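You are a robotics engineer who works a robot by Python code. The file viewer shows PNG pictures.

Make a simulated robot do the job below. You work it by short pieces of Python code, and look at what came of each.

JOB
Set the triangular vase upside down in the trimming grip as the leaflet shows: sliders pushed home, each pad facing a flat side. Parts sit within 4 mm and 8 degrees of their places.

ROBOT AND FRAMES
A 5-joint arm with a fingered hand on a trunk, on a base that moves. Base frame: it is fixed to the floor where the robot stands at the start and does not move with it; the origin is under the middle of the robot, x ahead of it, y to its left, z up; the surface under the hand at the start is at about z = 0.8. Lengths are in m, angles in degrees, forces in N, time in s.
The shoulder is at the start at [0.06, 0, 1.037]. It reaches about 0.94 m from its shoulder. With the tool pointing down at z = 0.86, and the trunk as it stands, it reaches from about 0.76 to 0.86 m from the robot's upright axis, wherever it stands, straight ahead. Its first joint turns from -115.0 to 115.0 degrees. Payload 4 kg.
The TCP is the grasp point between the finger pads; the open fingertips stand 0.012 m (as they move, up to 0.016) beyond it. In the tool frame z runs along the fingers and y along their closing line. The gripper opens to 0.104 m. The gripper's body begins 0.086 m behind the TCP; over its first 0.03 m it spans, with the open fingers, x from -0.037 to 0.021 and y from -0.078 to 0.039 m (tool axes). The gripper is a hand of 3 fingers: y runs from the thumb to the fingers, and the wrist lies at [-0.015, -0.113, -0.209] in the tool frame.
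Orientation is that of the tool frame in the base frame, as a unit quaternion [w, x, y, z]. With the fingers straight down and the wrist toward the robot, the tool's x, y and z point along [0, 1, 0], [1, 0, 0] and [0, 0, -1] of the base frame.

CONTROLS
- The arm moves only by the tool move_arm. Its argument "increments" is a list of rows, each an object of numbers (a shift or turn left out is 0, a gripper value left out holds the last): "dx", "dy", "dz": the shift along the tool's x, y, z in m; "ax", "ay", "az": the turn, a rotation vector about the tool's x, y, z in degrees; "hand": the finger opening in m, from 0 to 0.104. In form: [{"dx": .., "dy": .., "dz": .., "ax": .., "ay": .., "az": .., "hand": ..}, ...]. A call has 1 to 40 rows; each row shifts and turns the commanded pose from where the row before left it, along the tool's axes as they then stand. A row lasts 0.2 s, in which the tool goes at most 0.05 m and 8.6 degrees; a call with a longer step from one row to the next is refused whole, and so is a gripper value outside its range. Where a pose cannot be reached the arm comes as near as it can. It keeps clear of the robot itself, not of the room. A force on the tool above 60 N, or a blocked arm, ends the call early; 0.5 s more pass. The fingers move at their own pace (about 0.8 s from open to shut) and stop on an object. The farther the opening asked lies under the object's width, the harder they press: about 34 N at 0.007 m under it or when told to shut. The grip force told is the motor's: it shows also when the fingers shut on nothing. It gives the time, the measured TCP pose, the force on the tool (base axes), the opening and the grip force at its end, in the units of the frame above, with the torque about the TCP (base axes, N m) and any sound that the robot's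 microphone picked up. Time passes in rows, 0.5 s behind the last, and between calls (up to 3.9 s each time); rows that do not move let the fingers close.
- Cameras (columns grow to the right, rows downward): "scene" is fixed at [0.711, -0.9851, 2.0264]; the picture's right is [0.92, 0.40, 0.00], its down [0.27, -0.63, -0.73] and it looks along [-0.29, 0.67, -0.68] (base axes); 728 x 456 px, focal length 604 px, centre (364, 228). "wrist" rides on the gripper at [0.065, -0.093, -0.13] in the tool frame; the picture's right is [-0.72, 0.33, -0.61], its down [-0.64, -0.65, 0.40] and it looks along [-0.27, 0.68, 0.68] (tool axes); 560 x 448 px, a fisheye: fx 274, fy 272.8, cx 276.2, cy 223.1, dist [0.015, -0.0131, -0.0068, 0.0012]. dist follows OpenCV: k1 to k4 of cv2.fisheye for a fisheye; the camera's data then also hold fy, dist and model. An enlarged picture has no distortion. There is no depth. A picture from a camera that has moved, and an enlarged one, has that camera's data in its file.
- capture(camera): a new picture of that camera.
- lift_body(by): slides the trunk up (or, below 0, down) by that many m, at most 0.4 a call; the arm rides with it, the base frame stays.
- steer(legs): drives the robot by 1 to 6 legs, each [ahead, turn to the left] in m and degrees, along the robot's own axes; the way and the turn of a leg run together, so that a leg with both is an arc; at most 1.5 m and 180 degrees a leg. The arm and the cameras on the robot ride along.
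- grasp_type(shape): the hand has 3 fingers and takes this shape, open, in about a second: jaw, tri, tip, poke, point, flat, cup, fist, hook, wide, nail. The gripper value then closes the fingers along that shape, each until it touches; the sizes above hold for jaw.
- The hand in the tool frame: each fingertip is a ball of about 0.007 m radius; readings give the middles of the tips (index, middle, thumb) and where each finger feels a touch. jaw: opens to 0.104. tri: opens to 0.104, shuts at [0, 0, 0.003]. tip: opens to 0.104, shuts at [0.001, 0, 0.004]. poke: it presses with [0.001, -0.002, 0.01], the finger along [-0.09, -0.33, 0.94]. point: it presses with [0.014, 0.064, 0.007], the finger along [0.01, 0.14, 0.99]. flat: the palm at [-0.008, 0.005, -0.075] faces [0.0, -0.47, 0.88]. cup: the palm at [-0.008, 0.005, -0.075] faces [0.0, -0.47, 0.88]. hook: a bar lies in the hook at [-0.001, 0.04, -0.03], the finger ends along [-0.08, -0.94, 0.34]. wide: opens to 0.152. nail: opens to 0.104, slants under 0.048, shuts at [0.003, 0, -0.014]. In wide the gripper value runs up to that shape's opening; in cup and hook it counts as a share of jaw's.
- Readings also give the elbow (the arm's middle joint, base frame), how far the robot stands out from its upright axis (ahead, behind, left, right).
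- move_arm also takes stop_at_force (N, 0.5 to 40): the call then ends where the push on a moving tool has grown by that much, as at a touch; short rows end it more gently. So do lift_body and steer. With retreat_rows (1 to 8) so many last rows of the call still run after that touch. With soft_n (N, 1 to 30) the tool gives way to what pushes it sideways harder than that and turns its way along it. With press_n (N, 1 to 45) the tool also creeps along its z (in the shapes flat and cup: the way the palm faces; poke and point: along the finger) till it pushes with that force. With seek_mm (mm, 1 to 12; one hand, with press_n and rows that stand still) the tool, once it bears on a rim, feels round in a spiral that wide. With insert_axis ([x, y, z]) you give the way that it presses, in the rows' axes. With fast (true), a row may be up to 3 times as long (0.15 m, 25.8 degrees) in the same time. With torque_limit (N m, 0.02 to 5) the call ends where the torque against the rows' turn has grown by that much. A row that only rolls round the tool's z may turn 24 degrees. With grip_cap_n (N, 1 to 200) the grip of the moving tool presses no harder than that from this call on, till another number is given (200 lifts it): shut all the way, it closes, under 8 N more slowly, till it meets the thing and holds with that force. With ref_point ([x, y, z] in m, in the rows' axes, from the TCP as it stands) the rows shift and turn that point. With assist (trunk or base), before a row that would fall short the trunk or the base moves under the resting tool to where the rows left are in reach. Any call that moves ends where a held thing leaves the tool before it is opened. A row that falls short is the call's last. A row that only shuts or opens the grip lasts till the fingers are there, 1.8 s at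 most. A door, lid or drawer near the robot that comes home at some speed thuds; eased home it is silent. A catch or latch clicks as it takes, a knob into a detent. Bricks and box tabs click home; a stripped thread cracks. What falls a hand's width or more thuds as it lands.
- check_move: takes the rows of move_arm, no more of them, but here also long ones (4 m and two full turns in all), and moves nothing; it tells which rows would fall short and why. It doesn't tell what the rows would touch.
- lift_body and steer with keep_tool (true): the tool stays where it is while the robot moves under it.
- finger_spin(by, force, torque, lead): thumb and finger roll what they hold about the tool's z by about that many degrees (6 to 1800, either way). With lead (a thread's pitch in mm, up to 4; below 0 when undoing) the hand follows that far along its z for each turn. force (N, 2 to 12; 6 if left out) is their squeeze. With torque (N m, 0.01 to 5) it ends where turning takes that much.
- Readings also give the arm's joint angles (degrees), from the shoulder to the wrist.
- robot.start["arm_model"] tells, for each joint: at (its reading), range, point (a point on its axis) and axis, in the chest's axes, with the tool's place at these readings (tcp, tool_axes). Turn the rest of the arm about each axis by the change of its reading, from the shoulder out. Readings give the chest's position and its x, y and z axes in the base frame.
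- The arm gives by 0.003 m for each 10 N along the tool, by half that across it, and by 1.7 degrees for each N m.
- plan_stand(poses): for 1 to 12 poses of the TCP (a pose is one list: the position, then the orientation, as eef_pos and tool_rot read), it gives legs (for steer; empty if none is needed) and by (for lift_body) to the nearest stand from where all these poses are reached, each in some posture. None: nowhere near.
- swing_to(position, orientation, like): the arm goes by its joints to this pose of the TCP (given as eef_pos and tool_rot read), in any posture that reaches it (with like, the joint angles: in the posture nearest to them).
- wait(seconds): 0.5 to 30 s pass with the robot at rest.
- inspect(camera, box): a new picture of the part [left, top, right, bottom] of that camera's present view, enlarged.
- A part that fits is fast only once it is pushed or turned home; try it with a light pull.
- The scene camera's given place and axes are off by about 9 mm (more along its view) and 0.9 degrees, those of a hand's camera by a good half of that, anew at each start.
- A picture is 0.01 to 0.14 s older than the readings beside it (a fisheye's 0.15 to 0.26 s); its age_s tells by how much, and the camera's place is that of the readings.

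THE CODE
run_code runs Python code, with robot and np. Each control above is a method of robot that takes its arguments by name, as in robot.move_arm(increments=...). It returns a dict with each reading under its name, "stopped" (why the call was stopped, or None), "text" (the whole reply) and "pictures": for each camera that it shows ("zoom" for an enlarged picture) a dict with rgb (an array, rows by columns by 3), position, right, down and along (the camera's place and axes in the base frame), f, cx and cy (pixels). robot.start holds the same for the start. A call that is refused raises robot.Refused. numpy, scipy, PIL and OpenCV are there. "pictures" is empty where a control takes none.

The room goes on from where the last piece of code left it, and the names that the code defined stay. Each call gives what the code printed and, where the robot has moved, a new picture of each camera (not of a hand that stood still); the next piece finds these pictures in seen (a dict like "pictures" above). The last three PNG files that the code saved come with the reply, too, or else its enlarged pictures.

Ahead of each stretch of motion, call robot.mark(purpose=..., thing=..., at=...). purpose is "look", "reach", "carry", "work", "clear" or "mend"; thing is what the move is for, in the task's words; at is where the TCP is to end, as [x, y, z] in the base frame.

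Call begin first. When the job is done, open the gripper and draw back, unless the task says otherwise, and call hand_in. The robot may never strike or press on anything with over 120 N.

Request:
begin()

```text
The code runs in /workdir/runs/start0.
clock: 0.0
eef_pos: [0.4443, 0.0203, 1.0197]
tool_rot: [-0.003, 0.705, 0.709, 0.003]
wrist_force: [0.1, 0.1, 0.5]
torque: [-0.03, -0.01, 0.0]
finger_gap: 0.1034
finger_force: 0.1
shape: jaw
fingertips: [[0.0062, 0.0579, 0.0031], [-0.011, 0.0592, 0.0045], [0.0001, -0.059, 0.0027]]
joint angles: [-0.8, -15.4, 0.0, 135.5, 0.0, 22.9, 0.6]
elbow: [0.0041, -0.0006, 1.375]
trunk travel left (down, up): [-0.55, 0.44]
robot x, y, heading: [-0.0042, 0.0021, -0.1]
stands out: [0.521, 0.286, 0.326, 0.326]
chest position: [0.0001, 0.0012, 1.036]
chest axes: [[1.0, 0.0, 0.0], [0.0, 1.0, -0.0001], [0.0, 0.0001, 1.0]]
at 0 s; pictures: scene, wrist
```

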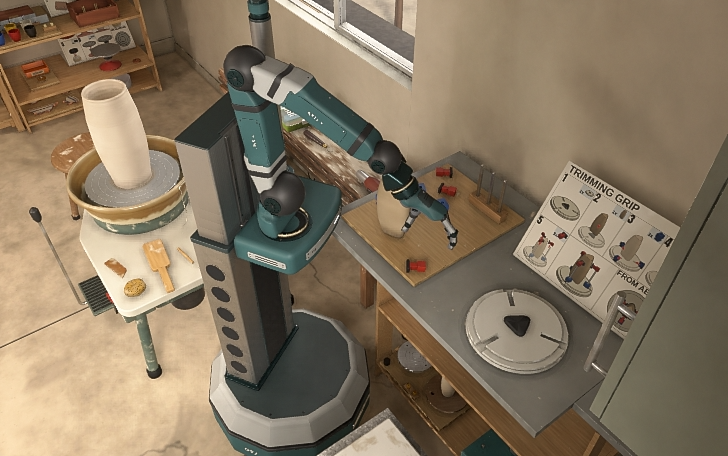

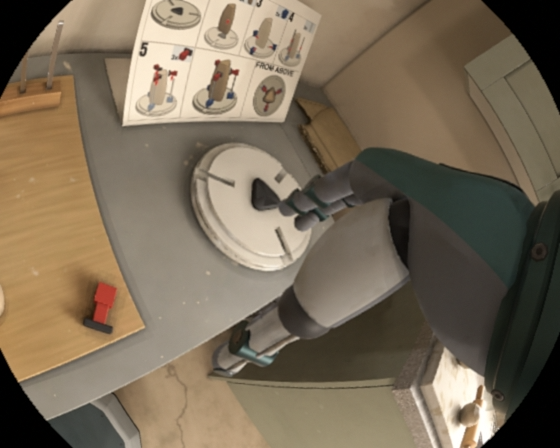

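```python
from PIL import Image
def save(p,name):
    Image.fromarray(p['rgb']).save(name)
print(robot.start.keys())
print(robot.start['arm_model'])
for k,p in robot.start['pictures'].items():
    print(k,{a:b for a,b in p.items() if a!='rgb'})
r=robot.inspect(camera='scene',box=[500,150,690,340]); save(r['pictures']['zoom'],'a.png'); print(r['text'])
r=robot.inspect(camera='wrist',box=[110,0,330,135]); save(r['pictures']['zoom'],'b.png'); print(r['text'])
r=robot.inspect(camera='scene',box=[340,145,540,295]); save(r['pictures']['zoom'],'c.png'); print(r['text'])
```

```text
dict_keys(['stopped', 'text', 'clock', 'eef_pos', 'tool_rot', 'wrist_force', 'torque', 'finger_gap', 'finger_force', 'shape', 'fingertips', 'joint angles', 'elbow', 'trunk travel left (down, up)', 'robot x, y, heading', 'stands out', 'chest position', 'chest axes', 'pictures', 'arm_model'])
{'at': [-0.75, -15.45, 0.0, 135.54, 0.0, 22.9, 0.62], 'range': [[-112.0, 112.0], [-18.0, 155.0], [0.0, 0.0], [2.0, 147.0], [0.0, 0.0], [-115.0, 115.0], [-172.0, 172.0]], 'point': [[0.06, -0.0001, -0.0999], [0.06, -0.0001, 0.0001], [0.0329, -0.0004, 0.0982], [0.0056, -0.0008, 0.3371], [0.1226, 0.0007, 0.3126], [0.3312, 0.0035, 0.1916], [0.3733, 0.004, 0.1357]], 'axis': [[0.0, 0.0001, -1.0], [-0.0131, 0.9999, 0.0001], [0.0, 0.0, 0.0], [-0.0131, 0.9999, 0.0001], [0.0, 0.0, 0.0], [-0.0131, 0.9999, 0.0001], [0.6018, 0.008, -0.7986]], 'slides': [False, False, False, False, False, False, False], 'tcp': [0.4446, 0.0204, -0.0175], 'tool_axes': [[-0.0045, 1.0, 0.0066], [1.0, 0.0045, 0.0], [0.0, 0.0066, -1.0]]}
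scene {'position': array([ 0.711 , -0.9851,  2.0264]), 'right': array([0.9157, 0.4019, 0.    ]), 'down': array([ 0.2745, -0.6256, -0.7303]), 'along': array([-0.2935,  0.6687, -0.6832]), 'f': 603.9, 'cx': 364.0, 'cy': 228.0, 'age_s': 0.121}
wrist {'position': array([0.3534, 0.0844, 1.1503]), 'right': array([ 0.3292, -0.7217,  0.6089]), 'down': array([-0.6508, -0.6407, -0.4074]), 'along': array([ 0.6841, -0.2622, -0.6805]), 'f': 274.0, 'cx': 276.2, 'cy': 223.1, 'fy': 272.8, 'dist': array([ 0.015 , -0.0131, -0.0068,  0.0012]), 'model': 'fisheye', 'age_s': 0.164}
2.40 times; it has an f, cx and cy of its own
1.65 times; it has an f, cx and cy of its own
3.04 times; it has an f, cx and cy of its own
at 0 s; pictures: a.png, b.png, c.png
```

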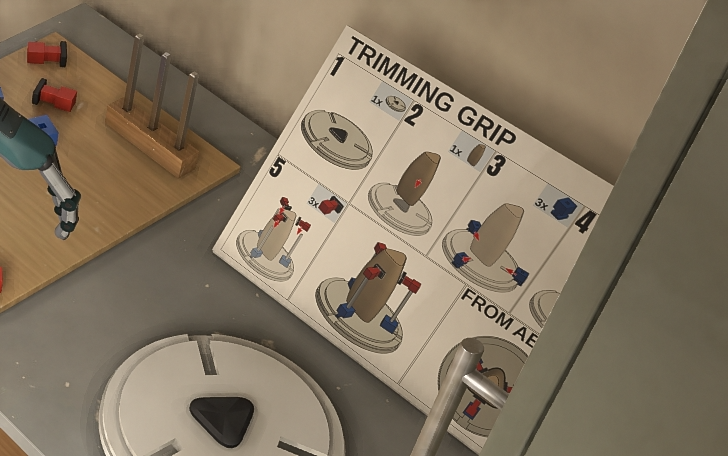

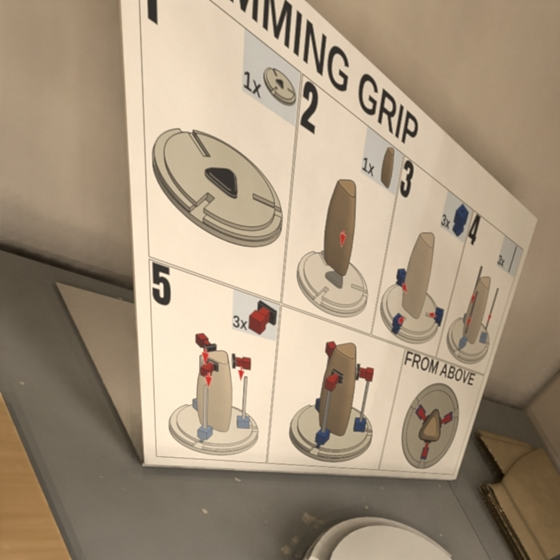

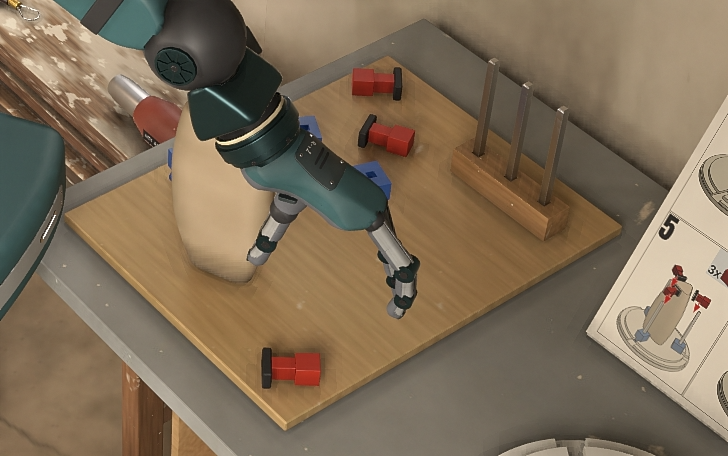

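```python
def z(cam,box,name):
    r=robot.inspect(camera=cam,box=box); p=r['pictures']['zoom']; save(p,name); print(r['text'],p['rgb'].shape); return p
z('scene',[570,195,660,275],'a.png')
z('scene',[550,235,650,305],'b.png')
z('scene',[515,190,595,280],'c.png')
```

```text
5.70 times; it has an f, cx and cy of its own (456, 728, 3)
6.51 times; it has an f, cx and cy of its own (456, 728, 3)
5.07 times; it has an f, cx and cy of its own (456, 728, 3)
at 0 s; pictures: a.png, b.png, c.png
```

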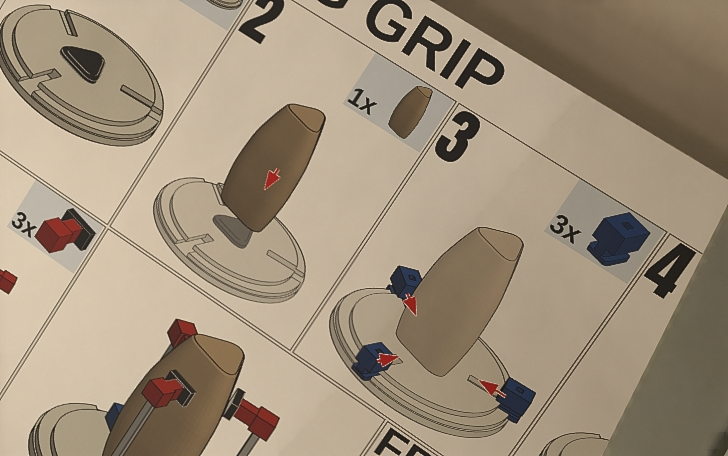

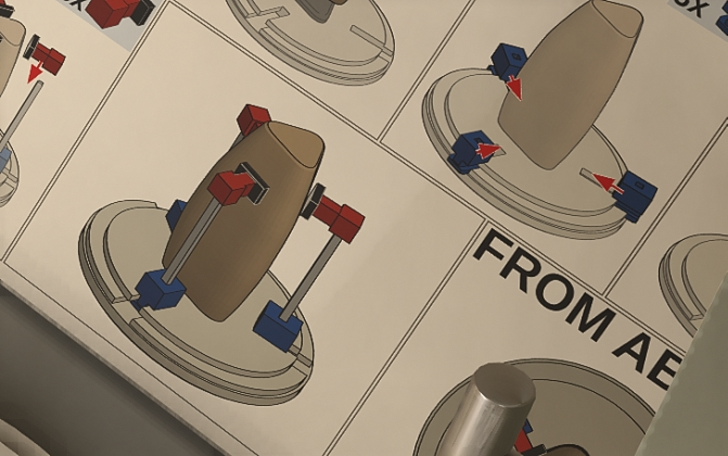

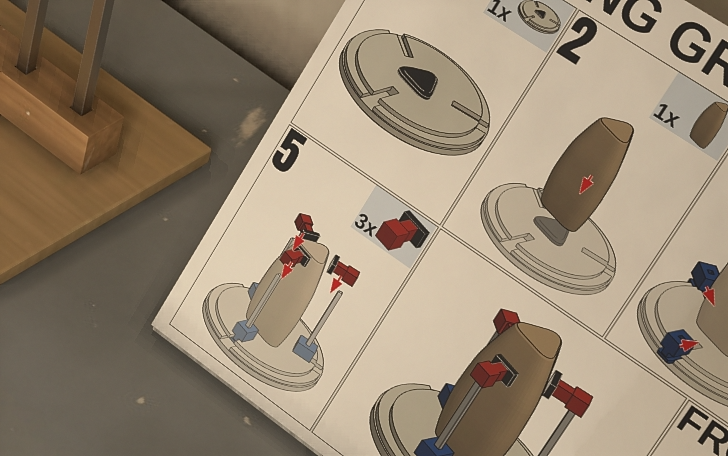

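```python
z('wrist',[240,0,315,70],'a.png')
z('wrist',[185,50,255,120],'b.png')
z('wrist',[240,60,300,125],'c.png')
```

```text
4.57 times; it has an f, cx and cy of its own (560, 560, 3)
5.52 times; it has an f, cx and cy of its own (560, 560, 3)
6.65 times; it has an f, cx and cy of its own (560, 560, 3)
at 0 s; pictures: a.png, b.png, c.png
```

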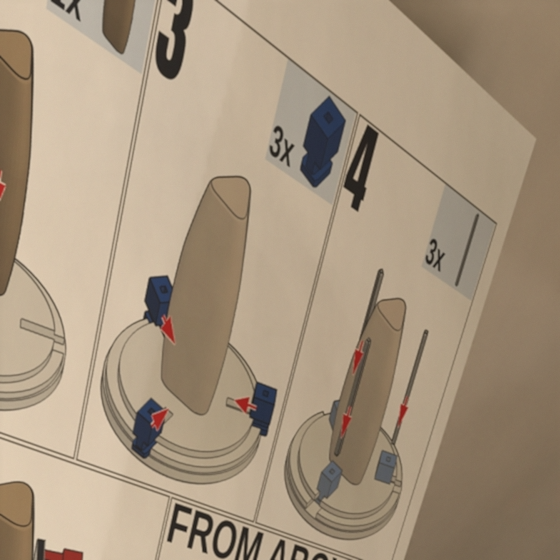

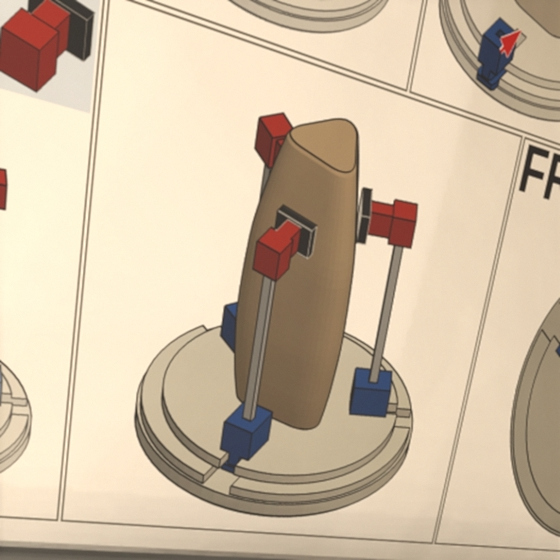

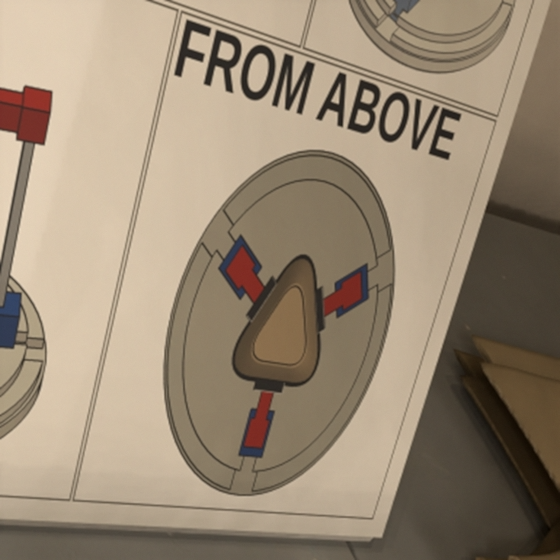

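```python
Z={}
Z['disc_s']=z('scene',[455,280,580,380],'a.png')
Z['disc_w']=z('wrist',[180,135,325,280],'b.png')
Z['vase_s']=z('scene',[355,160,475,245],'c.png')
```

```text
4.56 times; it has an f, cx and cy of its own (456, 728, 3)
3.59 times; it has an f, cx and cy of its own (560, 560, 3)
5.36 times; it has an f, cx and cy of its own (456, 728, 3)
at 0 s; pictures: a.png, b.png, c.png
```

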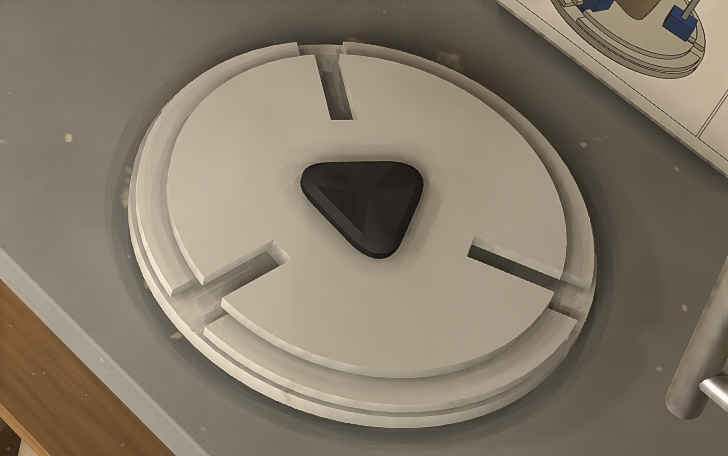

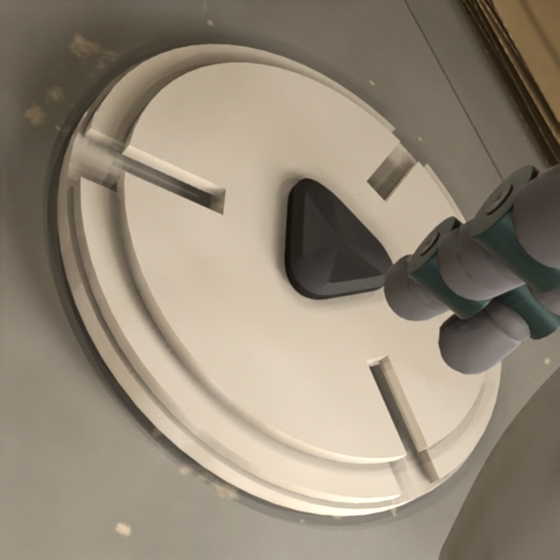

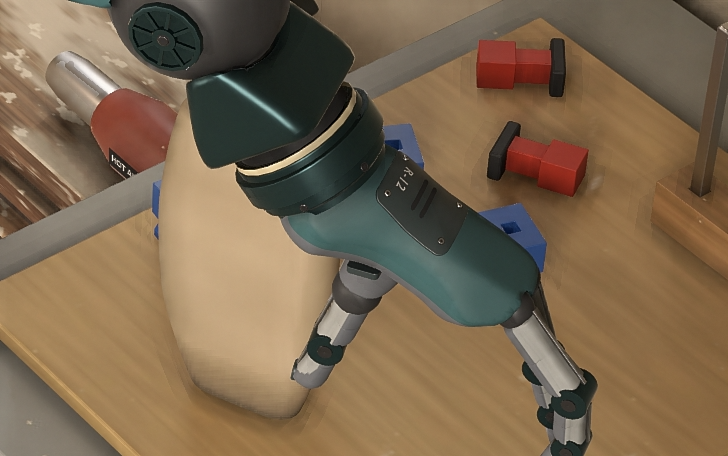

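```python
Z['pad_w']=z('wrist',[70,275,130,340],'a.png')
Z['rack_s']=z('scene',[425,155,525,230],'b.png')
Z['icon']=z('scene',[615,205,665,240],'c.png')
```

```text
4.84 times; it has an f, cx and cy of its own (560, 560, 3)
6.08 times; it has an f, cx and cy of its own (456, 728, 3)
13.03 times; it has an f, cx and cy of its own (456, 728, 3)
at 0 s; pictures: a.png, b.png, c.png
```

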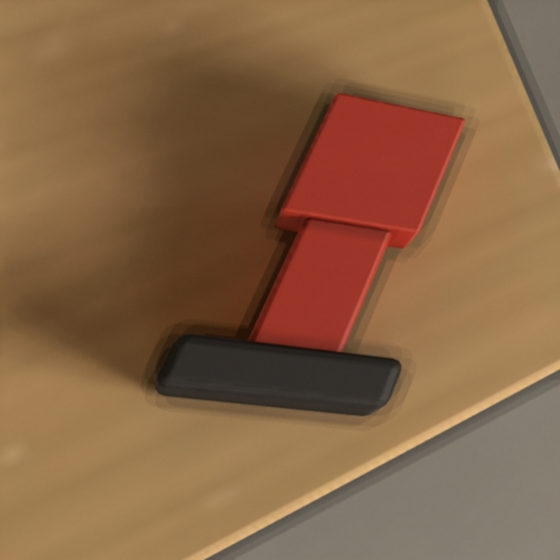

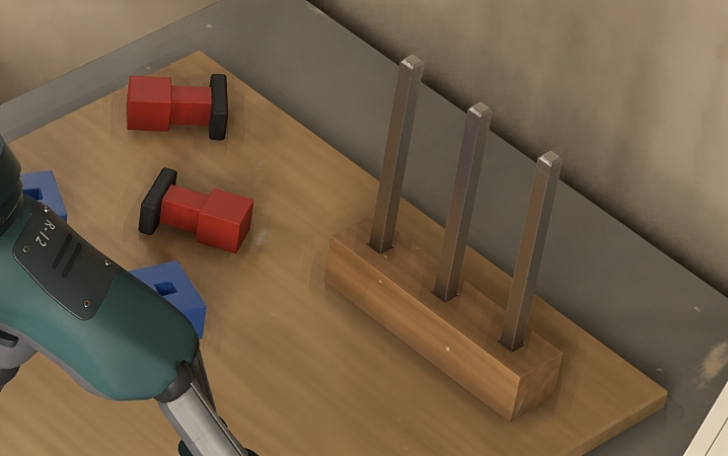

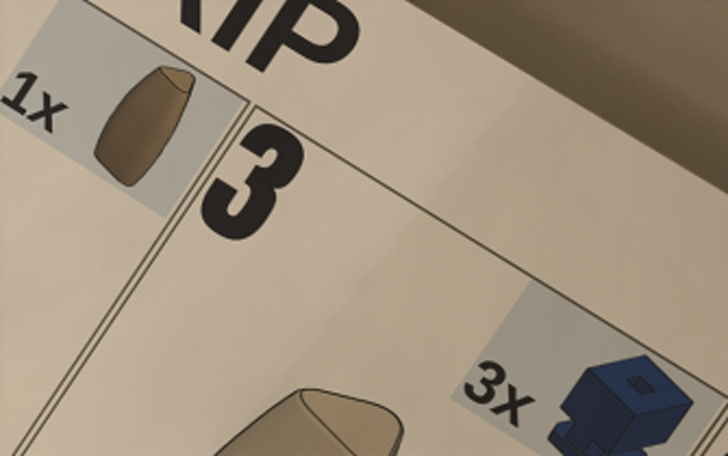

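```python
import cv2, pickle
from scipy.spatial.transform import Rotation as Ro
from scipy.optimize import least_squares
np.set_printoptions(precision=4,suppress=True,linewidth=160)
def q2R(q): return Ro.from_quat([q[1],q[2],q[3],q[0]]).as_matrix()
def R2q(R):
    q=Ro.from_matrix(R).as_quat(); return [q[3],q[0],q[1],q[2]]
def camR(p): return np.array([p['right'],p['down'],p['along']]).T
def rayc(p,u,v):
    if p.get('model')=='fisheye':
        x=(u-p['cx'])/p['f']; y=(v-p['cy'])/p['fy']; td=np.hypot(x,y); k=p['dist']; t=td
        for i in range(20): t=td/(1+k[0]*t**2+k[1]*t**4+k[2]*t**6+k[3]*t**8)
        d=np.array([x/td*np.sin(t),y/td*np.sin(t),np.cos(t)])
    else:
        d=np.array([(u-p['cx'])/p['f'],(v-p['cy'])/p.get('fy',p['f']),1.])
    return d/np.linalg.norm(d)
def ray(p,u,v):
    d=camR(p)@rayc(p,u,v); return np.array(p['position']),d/np.linalg.norm(d)
def onz(p,u,v,zz):
    o,d=ray(p,u,v); return o+d*(zz-o[2])/d[2]
def proj(p,X):
    c=(np.atleast_2d(X)-p['position'])@camR(p)
    if p.get('model')=='fisheye':
        r=np.hypot(c[:,0],c[:,1]); t=np.arctan2(r,c[:,2]); k=p['dist']; td=t*(1+k[0]*t**2+k[1]*t**4+k[2]*t**6+k[3]*t**8)
        return np.c_[p['cx']+p['f']*td*c[:,0]/r,p['cy']+p['fy']*td*c[:,1]/r]
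    return np.c_[p['cx']+p['f']*c[:,0]/c[:,2],p['cy']+p.get('fy',p['f'])*c[:,1]/c[:,2]]
def tri(*obs):
    A=np.zeros((3,3));b=np.zeros(3);rs=[]
    for p,u,v in obs:
        o,d=ray(p,u,v);M=np.eye(3)-np.outer(d,d);A+=M;b+=M@o;rs.append((o,M))
    X=np.linalg.solve(A,b); return X,[round(float(np.linalg.norm(M@(X-o))),4) for o,M in rs]
for k in Z: print(k,{a:b for a,b in Z[k].items() if a!='rgb'})
S0=robot.start['pictures']['scene'];W0=robot.start['pictures']['wrist']
ds,dw=Z['disc_s'],Z['disc_w']
# slot inner corners
for a,b in [((331,120),(223,213)),((355,120),(226,189)),((274,240),(386,356)),((290,260),(366,362)),((467,256),(387,200)),((474,236),(367,181)),((314,55),(124,171)),((340,55),(124,152))]:
    print(tri((ds,*a),(dw,*b)))
print('board corner',tri((S0,414.5,285.5),(W0,144,327)))
for n,uv in dict(b1=(414.5,285.5),b2=(341,216),b3=(448,163),b4=(524,219),t1=(533,437),t2=(460,151),t3=(335,216),t4=(572,404),pad1=(416,266),pad2=(447,190),pad3=(444,172),vase=(394,232),sl1=(443,204),sl2=(421,186),rack=(488,214)).items():
    print(n,onz(S0,*uv,0.8))
```

```text
disc_s {'position': array([ 0.711 , -0.9851,  2.0264]), 'right': array([0.9157, 0.4019, 0.    ]), 'down': array([ 0.2745, -0.6256, -0.7303]), 'along': array([-0.2935,  0.6687, -0.6832]), 'f': 2753.8, 'cx': -336.0, 'cy': -237.1, 'age_s': 0.121}
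disc_w {'position': array([0.3534, 0.0844, 1.1503]), 'right': array([ 0.3292, -0.7217,  0.6089]), 'down': array([-0.6508, -0.6407, -0.4074]), 'along': array([ 0.6841, -0.2622, -0.6805]), 'f': 983.1, 'cx': 374.6, 'cy': 342.9, 'age_s': 0.164}
vase_s {'position': array([ 0.711 , -0.9851,  2.0264]), 'right': array([0.9157, 0.4019, 0.    ]), 'down': array([ 0.2745, -0.6256, -0.7303]), 'along': array([-0.2935,  0.6687, -0.6832]), 'f': 3239.7, 'cx': 90.4, 'cy': 364.8, 'age_s': 0.121}
pad_w {'position': array([0.3534, 0.0844, 1.1503]), 'right': array([ 0.3292, -0.7217,  0.6089]), 'down': array([-0.6508, -0.6407, -0.4074]), 'along': array([ 0.6841, -0.2622, -0.6805]), 'f': 1324.9, 'cx': 1350.0, 'cy': -245.3, 'age_s': 0.164}
rack_s {'position': array([ 0.711 , -0.9851,  2.0264]), 'right': array([0.9157, 0.4019, 0.    ]), 'down': array([ 0.2745, -0.6256, -0.7303]), 'along': array([-0.2935,  0.6687, -0.6832]), 'f': 3671.7, 'cx': -310.9, 'cy': 443.8, 'age_s': 0.121}
icon {'position': array([ 0.711 , -0.9851,  2.0264]), 'right': array([0.9157, 0.4019, 0.    ]), 'down': array([ 0.2745, -0.6256, -0.7303]), 'along': array([-0.2935,  0.6687, -0.6832]), 'f': 7867.9, 'cx': -3231.9, 'cy': 299.7, 'age_s': 0.121}
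(array([0.6567, 0.0558, 0.8454]), [0.001, 0.001])
(array([0.6689, 0.0611, 0.8455]), [0.001, 0.001])
(array([ 0.6502, -0.0398,  0.8508]), [0.0026, 0.0026])
(array([ 0.6586, -0.0381,  0.8336]), [0.0, 0.0])
(array([ 0.7443, -0.005 ,  0.8433]), [0.0006, 0.0006])
(array([0.7448, 0.0092, 0.8433]), [0.0003, 0.0003])
(array([0.6365, 0.0974, 0.8463]), [0.0007, 0.0007])
(array([0.6489, 0.1038, 0.8436]), [0.001, 0.001])
board corner (array([0.4097, 0.0437, 0.8239]), [0.0039, 0.0039])
b1 [0.4002 0.0621 0.8   ]
b2 [0.0987 0.236  0.8   ]
b3 [0.3141 0.6213 0.8   ]
b4 [0.6107 0.4459 0.8   ]
t1 [ 0.7867 -0.2452  0.8   ]
t2 [0.3308 0.7033 0.8   ]
t3 [0.0821 0.2287 0.8   ]
t4 [ 0.8505 -0.1299  0.8   ]
pad1 [0.379  0.1316 0.8   ]
pad2 [0.3551 0.4839 0.8   ]
pad3 [0.3172 0.569  0.8   ]
vase [0.2722 0.235  0.8   ]
sl1 [0.3649 0.4137 0.8   ]
sl2 [0.2724 0.4696 0.8   ]
rack [0.5051 0.4244 0.8   ]
at 0 s; pictures: none, as the robot has not moved
```

```python
z('scene',[190,260,530,456],'a.png')
z('scene',[20,120,300,400],'b.png')
z('wrist',[150,250,520,448],'c.png')
for n,(u,v,h) in dict(wheel_leg=(154,375,0),wheel_t1=(125,318,0.55),wheel_t2=(203,285,0.55),tleg=(366,305,0),counter=(388,409,0.9),counter2=(318,455,0.9),cab=(592,410,1.4),shelf=(378,375,0.15)).items(): print(n,onz(S0,u,v,h))
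print(tri((S0,388,409),(W0,440,345)))
```

```text
2.14 times; it has an f, cx and cy of its own (456, 728, 3)
1.63 times; it has an f, cx and cy of its own (456, 728, 3)
0.72 times; it has an f, cx and cy of its own (560, 560, 3)
wheel_leg [-0.572  -0.0986  0.    ]
wheel_t1 [-0.4354 -0.2089  0.55  ]
wheel_t2 [-0.2935  0.0013  0.55  ]
tleg [0.0442 0.5557 0.    ]
counter [ 0.4927 -0.3643  0.9   ]
counter2 [ 0.4051 -0.5112  0.9   ]
cab [ 0.8046 -0.5469  1.4   ]
shelf [0.2632 0.1607 0.15  ]
(array([ 0.5413, -0.384 ,  0.9684]), [0.0396, 0.0396])
at 0 s; pictures: a.png, b.png, c.png
```

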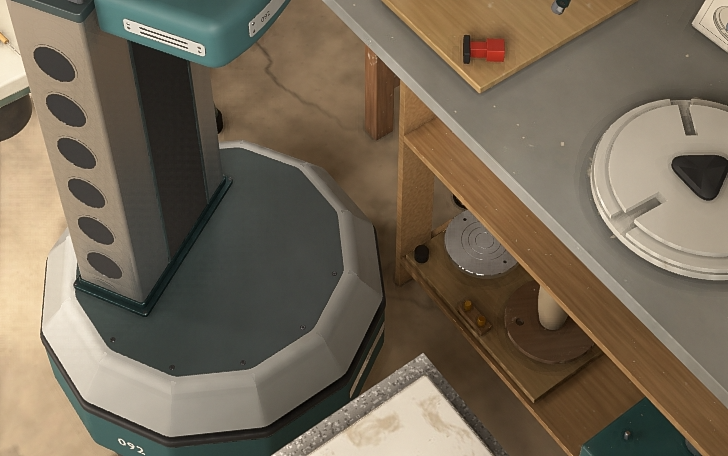

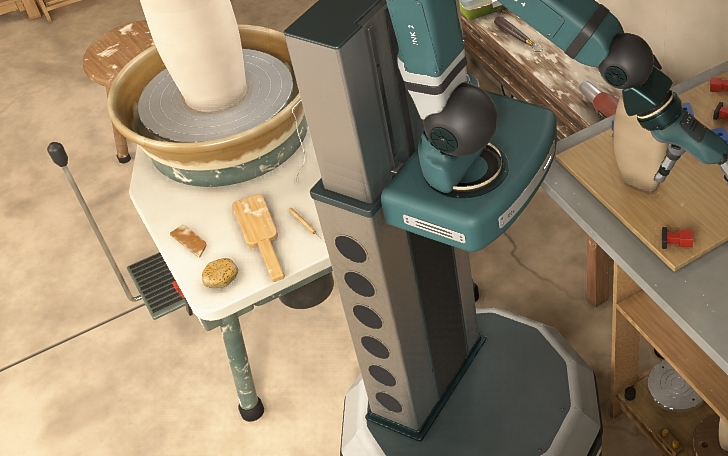

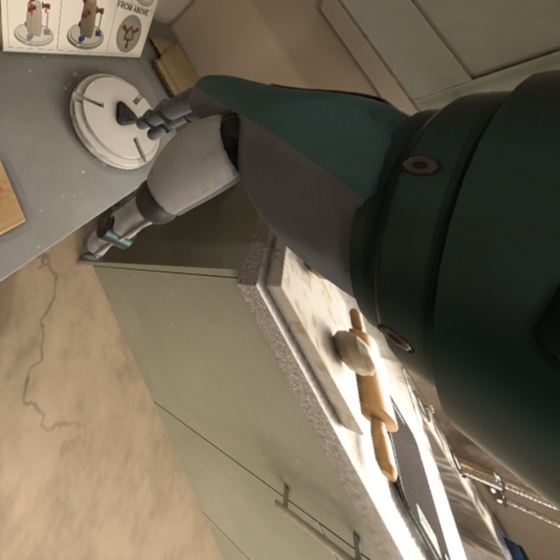

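```python
AM=robot.start['arm_model']
at=np.array(AM['at']);PT=np.array(AM['point']);AX=np.array(AM['axis']);RNG=np.array(AM['range'])
T0R=np.array(AM['tool_axes']).T
U_,_,V_=np.linalg.svd(T0R);T0R=U_@V_;T0p=np.array(AM['tcp'])
JI=[0,1,3,5,6]
def rot(ax,deg): 
    ax=np.array(ax,float);return Ro.from_rotvec(ax/np.linalg.norm(ax)*np.radians(deg)).as_matrix()
def Rz(d): return rot([0,0,1],d)
def fk(q,st=(0,0,0,1.036),pts=False):
    # st = x,y,heading,chest z
    R=np.eye(3);t=np.zeros(3);P=[]
    for j in JI:
        P.append(R@PT[j]+t)
        Rj=rot(AX[j],q[j]-at[j]); t=t+R@(PT[j]-Rj@PT[j]); R=R@Rj
    B=Rz(st[2]);o=np.array([st[0],st[1],st[3]])
    p=B@(R@T0p+t)+o;Rt=B@R@T0R
    if pts: return p,Rt,[B@x+o for x in P]
    return p,Rt
A_T=T0R.T@AX[6];A_T/=np.linalg.norm(A_T); W_T=T0R.T@(PT[5]-T0p)
print('roll axis in tool',A_T,'wrist in tool',W_T, 'roll pt',T0R.T@(PT[6]-T0p))
print(fk(robot.start['joint angles']),q2R(robot.start['tool_rot']))
# vase foot outline
vs=Z['vase_s']
for uv in [(190,378),(200,389),(240,408),(280,418),(297,416),(306,400)]: print(uv,onz(vs,*uv,0.812))
print(robot.check_move(increments=[dict(dx=0.215,dy=-0.17,dz=0.06,az=-48)])['text'])
```

```text
roll axis in tool [0.     0.6018 0.7986] wrist in tool [-0.015  -0.1135 -0.2092] roll pt [-0.0151 -0.0714 -0.1533]
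(array([0.4448, 0.0207, 1.0185]), array([[-0.0057,  1.    , -0.0002],
       [ 1.    ,  0.0057,  0.0064],
       [ 0.0064, -0.0002, -1.    ]])) [[-0.0057  1.     -0.    ]
 [ 0.9999  0.0057  0.0085]
 [ 0.0085  0.     -1.    ]]
(190, 378) [0.2434 0.2157 0.812 ]
(200, 389) [0.2517 0.2098 0.812 ]
(240, 408) [0.2772 0.2047 0.812 ]
(280, 418) [0.2998 0.2062 0.812 ]
(297, 416) [0.3076 0.2113 0.812 ]
(306, 400) [0.3076 0.2249 0.812 ]
would fall short: row 1 (row 1: joint 2 at its end (1 is at the shoulder); short by 0.255 m and 44.0 degrees; no clear posture reaches the last pose from here; it does with the tool turned by [-22.0, 20.0, 0.0] degrees about the base axes; with assist the robot looks for a place from which the rows are in reach)
fingertips at the last pose, as now bent (base frame): [[0.308, 0.282, 0.958], [0.321, 0.272, 0.957], [0.234, 0.191, 0.959]]
at 0 s; pictures: scene, wrist
```

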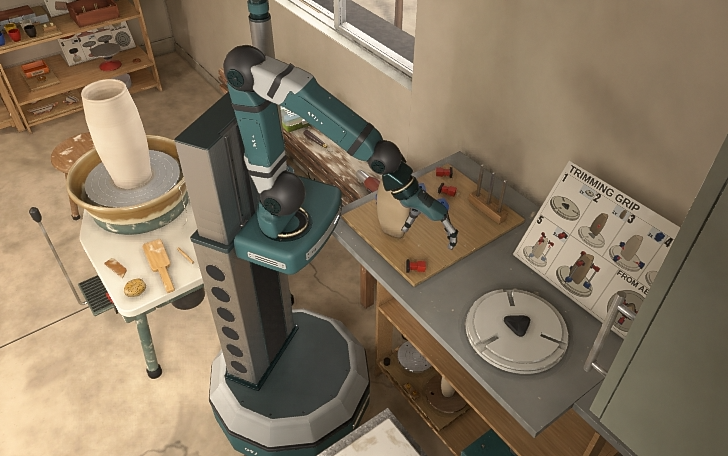

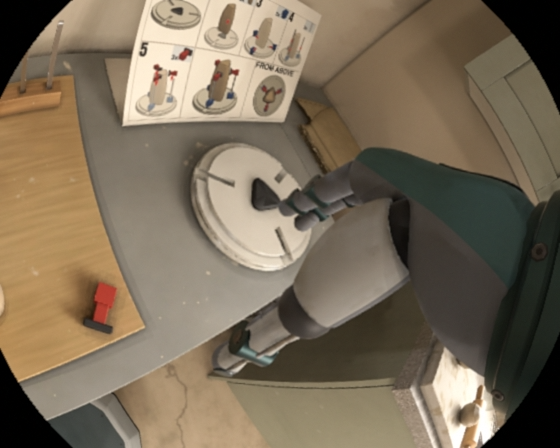

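```python
SH=np.array([0.06,0,0.0])
L1=np.linalg.norm((PT[3]-PT[1]));L2=np.linalg.norm(PT[5]-PT[3])
a1_0=np.degrees(np.arctan2(-np.hypot(*(PT[3]-PT[1])[:2]),(PT[3]-PT[1])[2]))
a2_0=np.degrees(np.arctan2(np.hypot(*(PT[5]-PT[3])[:2]),(PT[5]-PT[3])[2]))
a3_0=np.degrees(np.arctan2(np.hypot(*AX[6][:2]),AX[6][2]))
print(L1,L2,a1_0,a2_0,a3_0)
def wrap(a): return (a+180)%360-180
def ik(p,R,st):
    """returns joints, out-of-plane error of roll axis (deg), margin to limits"""
    B=Rz(st[2]);o=np.array([st[0],st[1],st[3]])
    w=B.T@(np.array(p)+R@W_T-o)-SH; a=B.T@R@A_T
    ph=np.arctan2(w[1],w[0]);e=np.array([np.cos(ph),np.sin(ph),0]);n=np.array([-e[1],e[0],0])
    oop=np.degrees(np.arcsin(a@n))
    r=w@e;h=w[2];d=np.hypot(r,h)
    c=(d*d-L1*L1-L2*L2)/(2*L1*L2)
    if abs(c)>1: return None,oop,-99
    el=np.arccos(c);a1=np.arctan2(r,h)-np.arctan2(L2*np.sin(el),L1+L2*np.cos(el));a2=a1+el
    a3=np.arctan2(a@e,a[2])%(2*np.pi)
    a1,a2,a3=np.degrees([a1,a2,a3])
    q=np.zeros(7);q[0]=-np.degrees(ph);q[1]=at[1]+a1-a1_0;q[3]=at[3]+(a2-a1)-(a2_0-a1_0);q[5]=at[5]+(a3-a2)-(a3_0-a2_0);q[6]=at[6]
    _,R0=fk(q,st); rv=Ro.from_matrix(R0.T@R).as_rotvec()
    qq=Ro.from_matrix(R0.T@R).as_quat()
    q[6]=wrap(at[6]+np.degrees(2*np.arctan2(qq[:3]@A_T,qq[3])))
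    m=min(min(q[j]-RNG[j,0],RNG[j,1]-q[j]) for j in JI)
    return q,oop,m
def Rdown(yaw): # tool y along heading yaw, z down
    y=np.array([np.cos(np.radians(yaw)),np.sin(np.radians(yaw)),0]);zz=np.array([0,0,-1.]);return np.c_[np.cross(y,zz),y,zz]
print(ik(robot.start['eef_pos'],q2R(robot.start['tool_rot']),(0,0,0,1.036)))
for H in [1.036,1.2,1.3,1.35,1.4,1.47]:
    print(H)
    for p,yw in [((0.272,0.235,0.96),45),((0.272,0.235,1.08),45),((0.69,0.005,1.0),-1),((0.379,0.13,0.825),20),((0.317,0.569,0.825),64),((0.805,0,0.86),-1)]:
        q,o,m=ik(p,Rdown(yw),(0,0,0,H)); print('  ',p,None if q is None else q[JI].round(0),round(o,1),round(m))
P=[[0.272,0.235,0.96]+R2q(Rdown(45))]
print(robot.plan_stand(poses=P)['text'])
P=[[0.272,0.235,0.96]+R2q(Rdown(45)),[0.69,0.005,1.0]+R2q(Rdown(-1))]
print(robot.plan_stand(poses=P)['text'])
```

```text
0.3413632229751764 0.35665683787080266 -9.170576625494297 114.07644618503706 142.99702993830263
(array([ -0.6078, -15.6061,   0.    , 135.447 ,   0.    ,  23.1481,   0.5186]), np.float64(0.2187931508177324), np.float64(2.3938503777977456))
1.036
   (0.272, 0.235, 0.96) [-45. -23. 152.  14.   0.] -0.2 -5
   (0.272, 0.235, 1.08) [-45. -32. 137.  38.   0.] -0.2 -14
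   (0.69, 0.005, 1.0) [ 1. 25. 90. 28.  0.] -0.1 43
   (0.379, 0.13, 0.825) [-20.  10. 154. -21.  -0.] 0.3 -7
   (0.317, 0.569, 0.825) [-64.  40.  98.   5.   0.] -0.2 48
   (0.805, 0, 0.86) [ 1. 55. 62. 26. -0.] 0.1 60
1.2
   (0.272, 0.235, 0.96) [-45.  15. 158. -31.   0.] -0.2 -11
   (0.272, 0.235, 1.08) [-45. -15. 155.   3.   0.] -0.2 -8
   (0.69, 0.005, 1.0) [ 1. 39. 97.  7.  0.] -0.1 50
   (0.379, 0.13, 0.825) [-20.  51. 144. -52.  -0.] 0.3 3
   (0.317, 0.569, 0.825) [-64.  61.  92. -10.   0.] -0.2 48
   (0.805, 0, 0.86) [ 1. 72. 57. 13. -0.] 0.1 55
1.3
   (0.272, 0.235, 0.96) [-45.  43. 152. -52.   0.] -0.2 -5
   (0.272, 0.235, 1.08) [-45.   9. 159. -25.   0.] -0.2 -12
   (0.69, 0.005, 1.0) [ 1. 51. 95. -3.  0.] -0.1 52
   (0.379, 0.13, 0.825) [-20.  71. 132. -60.  -0.] 0.3 15
   (0.317, 0.569, 0.825) [-64.  76.  81. -14.   0.] -0.2 48
   (0.805, 0, 0.86) [ 1. 88. 44. 12. -0.] 0.1 42
1.35
   (0.272, 0.235, 0.96) [-45.  55. 147. -59.   0.] -0.2 0
   (0.272, 0.235, 1.08) [-45.  24. 157. -38.   0.] -0.2 -10
   (0.69, 0.005, 1.0) [ 1. 58. 92. -7.  0.] -0.1 55
   (0.379, 0.13, 0.825) [-20.  80. 124. -61.  -0.] 0.3 23
   (0.317, 0.569, 0.825) [-64.  84.  74. -15.   0.] -0.2 48
   (0.805, 0, 0.86) [ 1. 99. 29. 15. -0.] 0.1 27
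1.4
   (0.272, 0.235, 0.96) [-45.  66. 140. -63.   0.] -0.2 7
   (0.272, 0.235, 1.08) [-45.  38. 154. -49.   0.] -0.2 -7
   (0.69, 0.005, 1.0) [  1.  65.  88. -10.   0.] -0.1 59
   (0.379, 0.13, 0.825) [-20.  88. 116. -61.  -0.] 0.3 31
   (0.317, 0.569, 0.825) [-64.  93.  64. -14.   0.] -0.2 48
   (0.805, 0, 0.86) None 0.1 -99
1.47
   (0.272, 0.235, 0.96) [-45.  79. 130. -66.   0.] -0.2 17
   (0.272, 0.235, 1.08) [-45.  55. 147. -59.   0.] -0.2 0
   (0.69, 0.005, 1.0) [  1.  76.  80. -13.   0.] -0.1 67
   (0.379, 0.13, 0.825) [-20.  99. 102. -59.  -0.] 0.3 45
   (0.317, 0.569, 0.825) [-64. 108.  44.  -9.   0.] -0.2 42
   (0.805, 0, 0.86) None 0.1 -99
legs: [[0.0, 45.0], [-0.1061, 0.0], [0.0, -45.0]]
by: 0.0
legs: []
by: 0.4
at 0 s; pictures: scene, wrist
```

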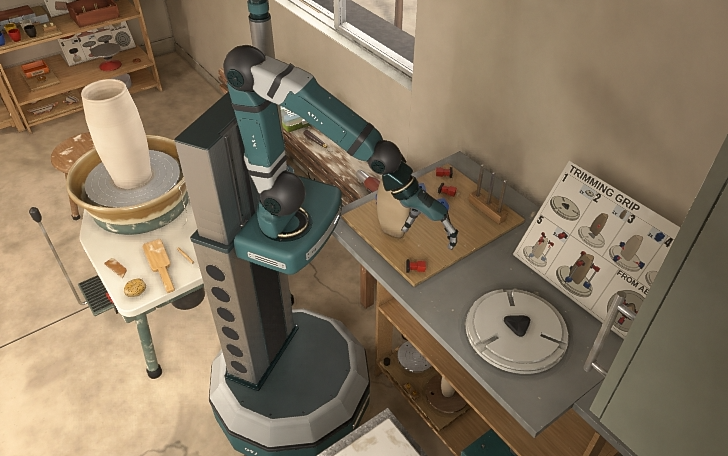

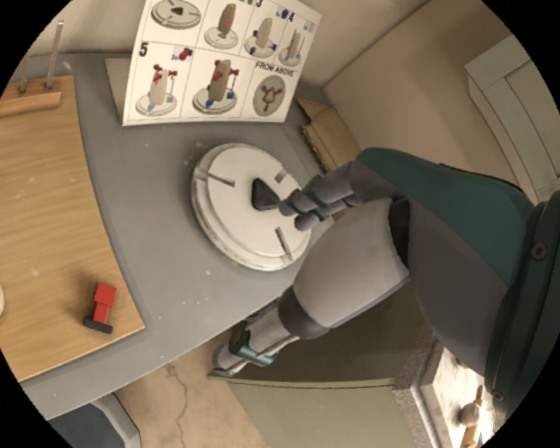

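```python
robot.mark(purpose='reach',thing='triangular vase',at=[0.444,0.02,1.27])
r=robot.lift_body(by=0.25); print(r['text']); last=r
```

```text
clock: 3.6
eef_pos: [0.4445, 0.023, 1.2686]
tool_rot: [-0.003, 0.705, 0.709, 0.003]
wrist_force: [0.0, -0.1, 0.0]
torque: [-0.02, 0.0, 0.03]
finger_gap: 0.1034
finger_force: 0.0
shape: jaw
fingertips: [[0.0062, 0.0579, 0.0031], [-0.011, 0.0592, 0.0045], [0.0001, -0.059, 0.0027]]
joint angles: [-0.8, -15.6, 0.0, 135.3, 0.0, 23.3, 0.7]
elbow: [0.0048, -0.0024, 1.6223]
trunk travel left (down, up): [-0.8, 0.19]
robot x, y, heading: [-0.0042, 0.0021, -0.1]
stands out: [0.521, 0.286, 0.326, 0.326]
chest position: [-0.0004, 0.0005, 1.2833]
chest axes: [[1.0, 0.0, 0.0001], [0.0, 1.0, -0.0002], [-0.0001, 0.0002, 1.0]]
at 4 s; pictures: scene, wrist
```

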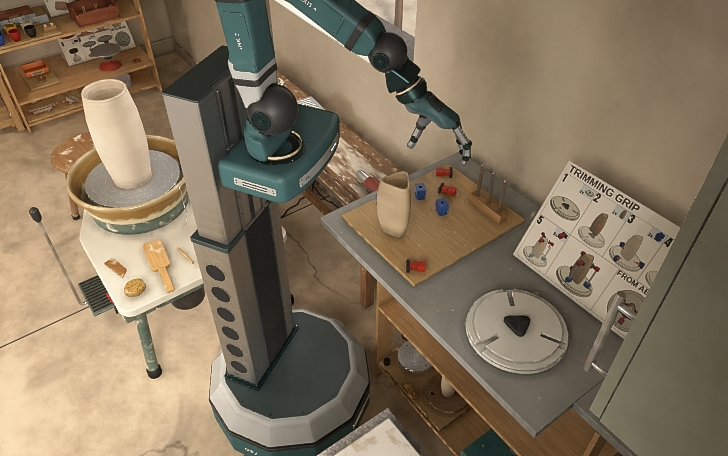

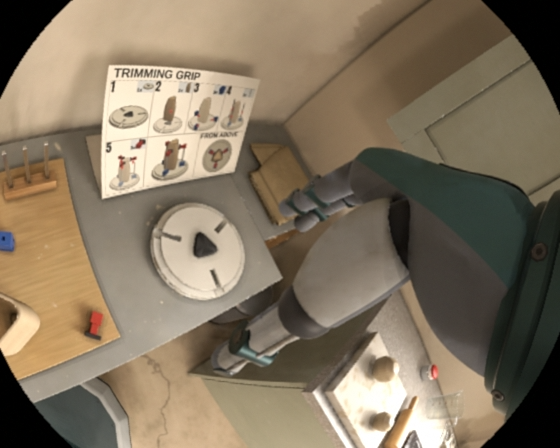

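```python
S1=seen['scene'];W1=seen['wrist']
Z['vase_s1']=z('scene',[345,165,465,241],'a.png')
Z['sl_s1']=z('scene',[405,163,470,220],'b.png')
Z['vase_w1']=z('wrist',[0,275,70,365],'c.png')
```

```text
6.00 times; it has an f, cx and cy of its own (456, 728, 3)
8.00 times; it has an f, cx and cy of its own (456, 728, 3)
1.07 times; it has an f, cx and cy of its own (560, 560, 3)
at 4 s; pictures: a.png, b.png, c.png
```

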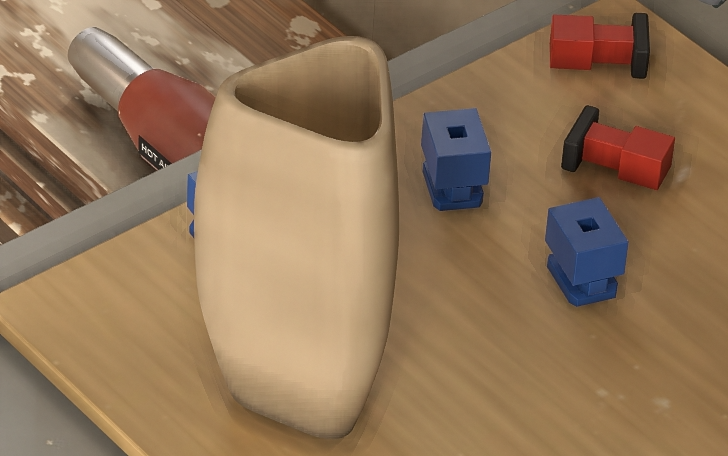

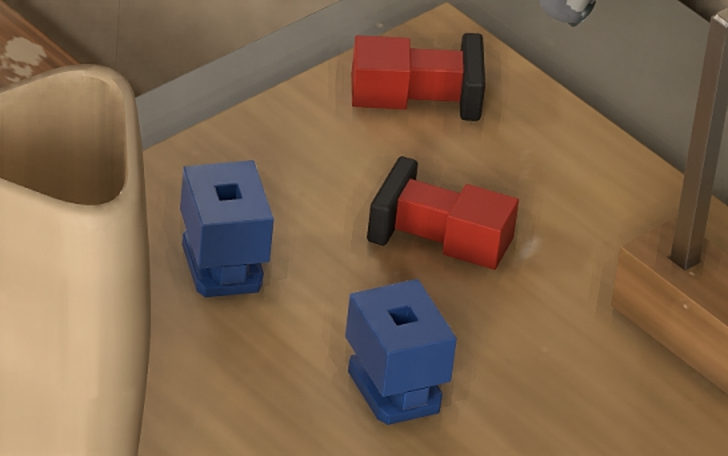

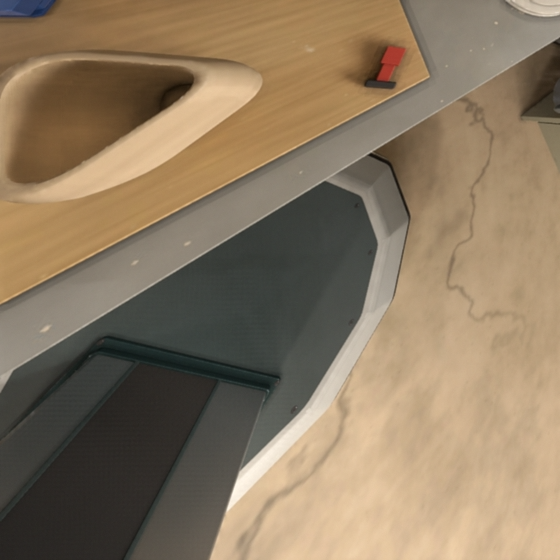

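```python
Z['disc_w1']=z('wrist',[145,198,250,303],'a.png')
Z['sl_w1']=z('wrist',[0,135,75,260],'b.png')
Z['hand_s1']=z('scene',[350,20,500,170],'c.png')
```

```text
4.67 times; it has an f, cx and cy of its own (560, 560, 3)
2.48 times; it has an f, cx and cy of its own (560, 560, 3)
3.04 times; it has an f, cx and cy of its own (456, 728, 3)
at 4 s; pictures: a.png, b.png, c.png
```

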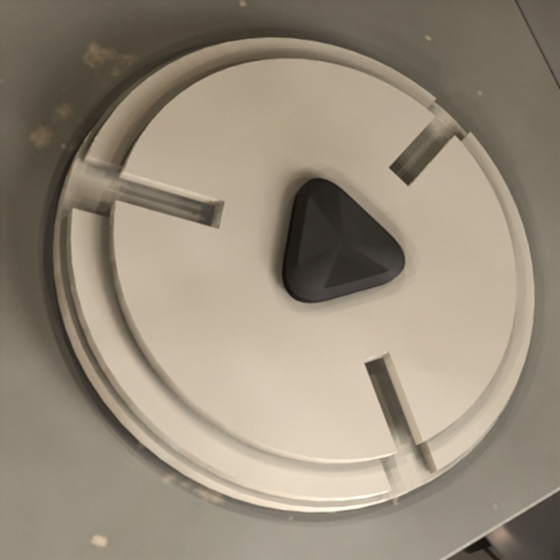

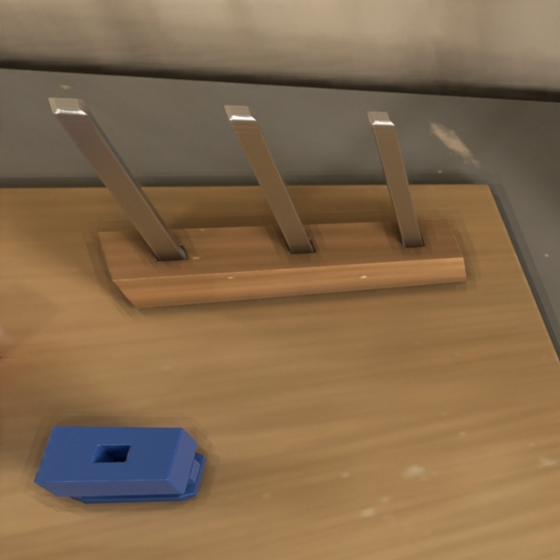

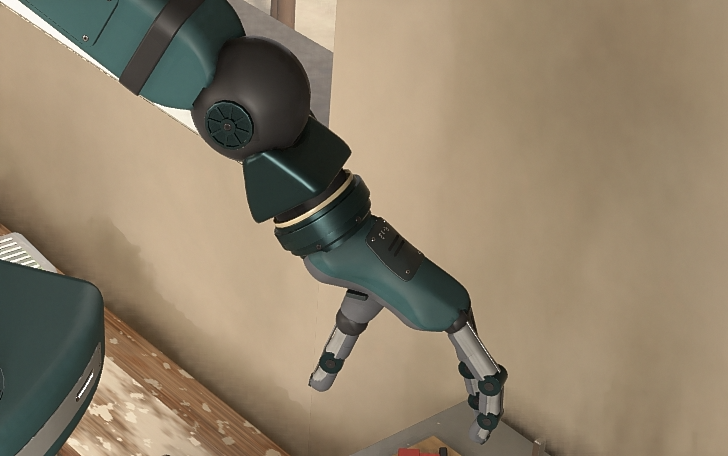

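```python
Z['shelf']=z('scene',[340,255,480,425],'a.png')
Z['wheel']=z('scene',[90,200,300,400],'b.png')
Z['counter']=z('wrist',[170,280,400,440],'c.png')
```

```text
2.68 times; it has an f, cx and cy of its own (456, 728, 3)
2.28 times; it has an f, cx and cy of its own (456, 728, 3)
1.74 times; it has an f, cx and cy of its own (560, 560, 3)
at 4 s; pictures: a.png, b.png, c.png
```

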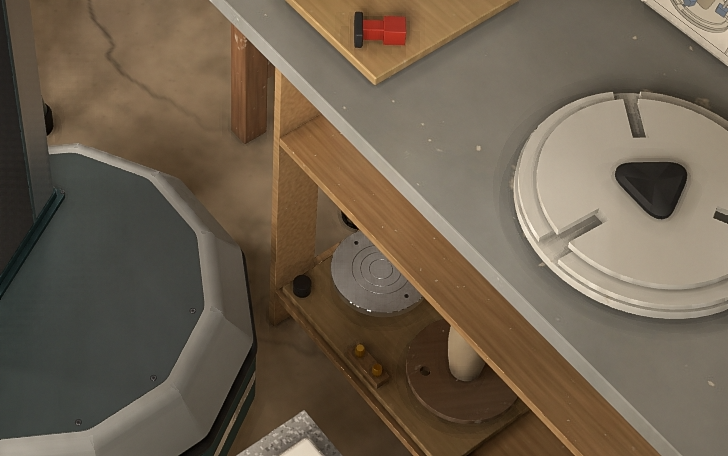

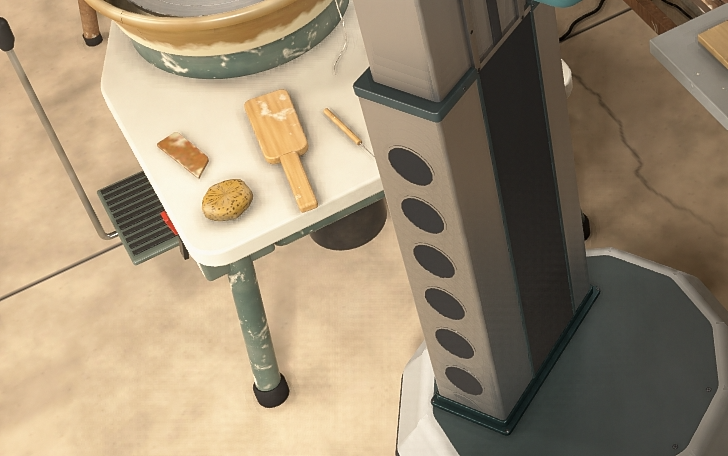

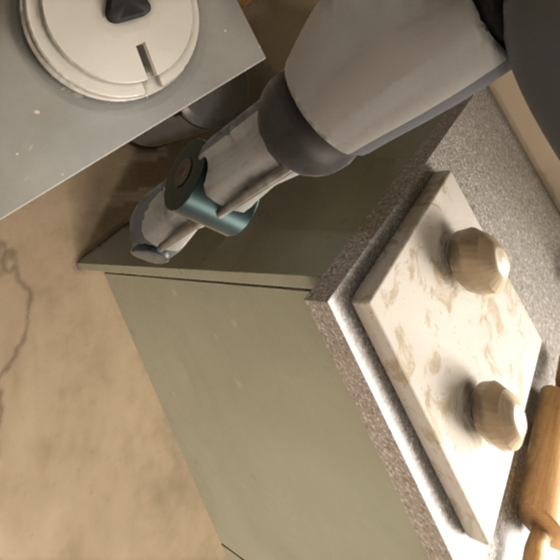

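```python
Z['tipsA']=z('wrist',[270,175,340,245],'a.png')
Z['tipsB']=z('wrist',[200,315,270,385],'b.png')
Z['pad_w1']=z('wrist',[70,295,130,355],'c.png')
tips=np.array(last['fingertips']);Rt=q2R(last['tool_rot']);pt=np.array(last['eef_pos'])
for k in ['tipsA','tipsB','hand_s1']: print(k,proj(Z[k],tips@Rt.T+pt))
print('Wrist cam in tool',Rt.T@(W1['position']-pt),Rt.T@camR(W1))
R0_=q2R(robot.start['tool_rot']);print(R0_.T@(W0['position']-robot.start['eef_pos']),R0_.T@camR(W0))
print(last['eef_pos'],last['tool_rot'])
```

```text
7.62 times; it has an f, cx and cy of its own (560, 560, 3)
5.96 times; it has an f, cx and cy of its own (560, 560, 3)
4.62 times; it has an f, cx and cy of its own (560, 560, 3)
tipsA [[ 136.9696  321.5423]
 [ 251.3656  428.3898]
 [-355.5108 1586.2203]]
tipsB [[ 629.1475 -620.5922]
 [ 718.6175 -537.026 ]
 [ 243.9751  368.5215]]
hand_s1 [[494.5202 433.496 ]
 [488.9929 449.7954]
 [331.0034 398.0327]]
Wrist cam in tool [ 0.0638 -0.0903 -0.1298] [[-0.7199 -0.64   -0.2688]
 [ 0.3254 -0.6531  0.6838]
 [-0.6132  0.4048  0.6785]]
[ 0.0657 -0.0905 -0.13  ] [[-0.7184 -0.6404 -0.2718]
 [ 0.3251 -0.6544  0.6826]
 [-0.615   0.402   0.6782]]
[0.4445, 0.023, 1.2686] [-0.003, 0.705, 0.709, 0.003]
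at 4 s; pictures: a.png, b.png, c.png
```

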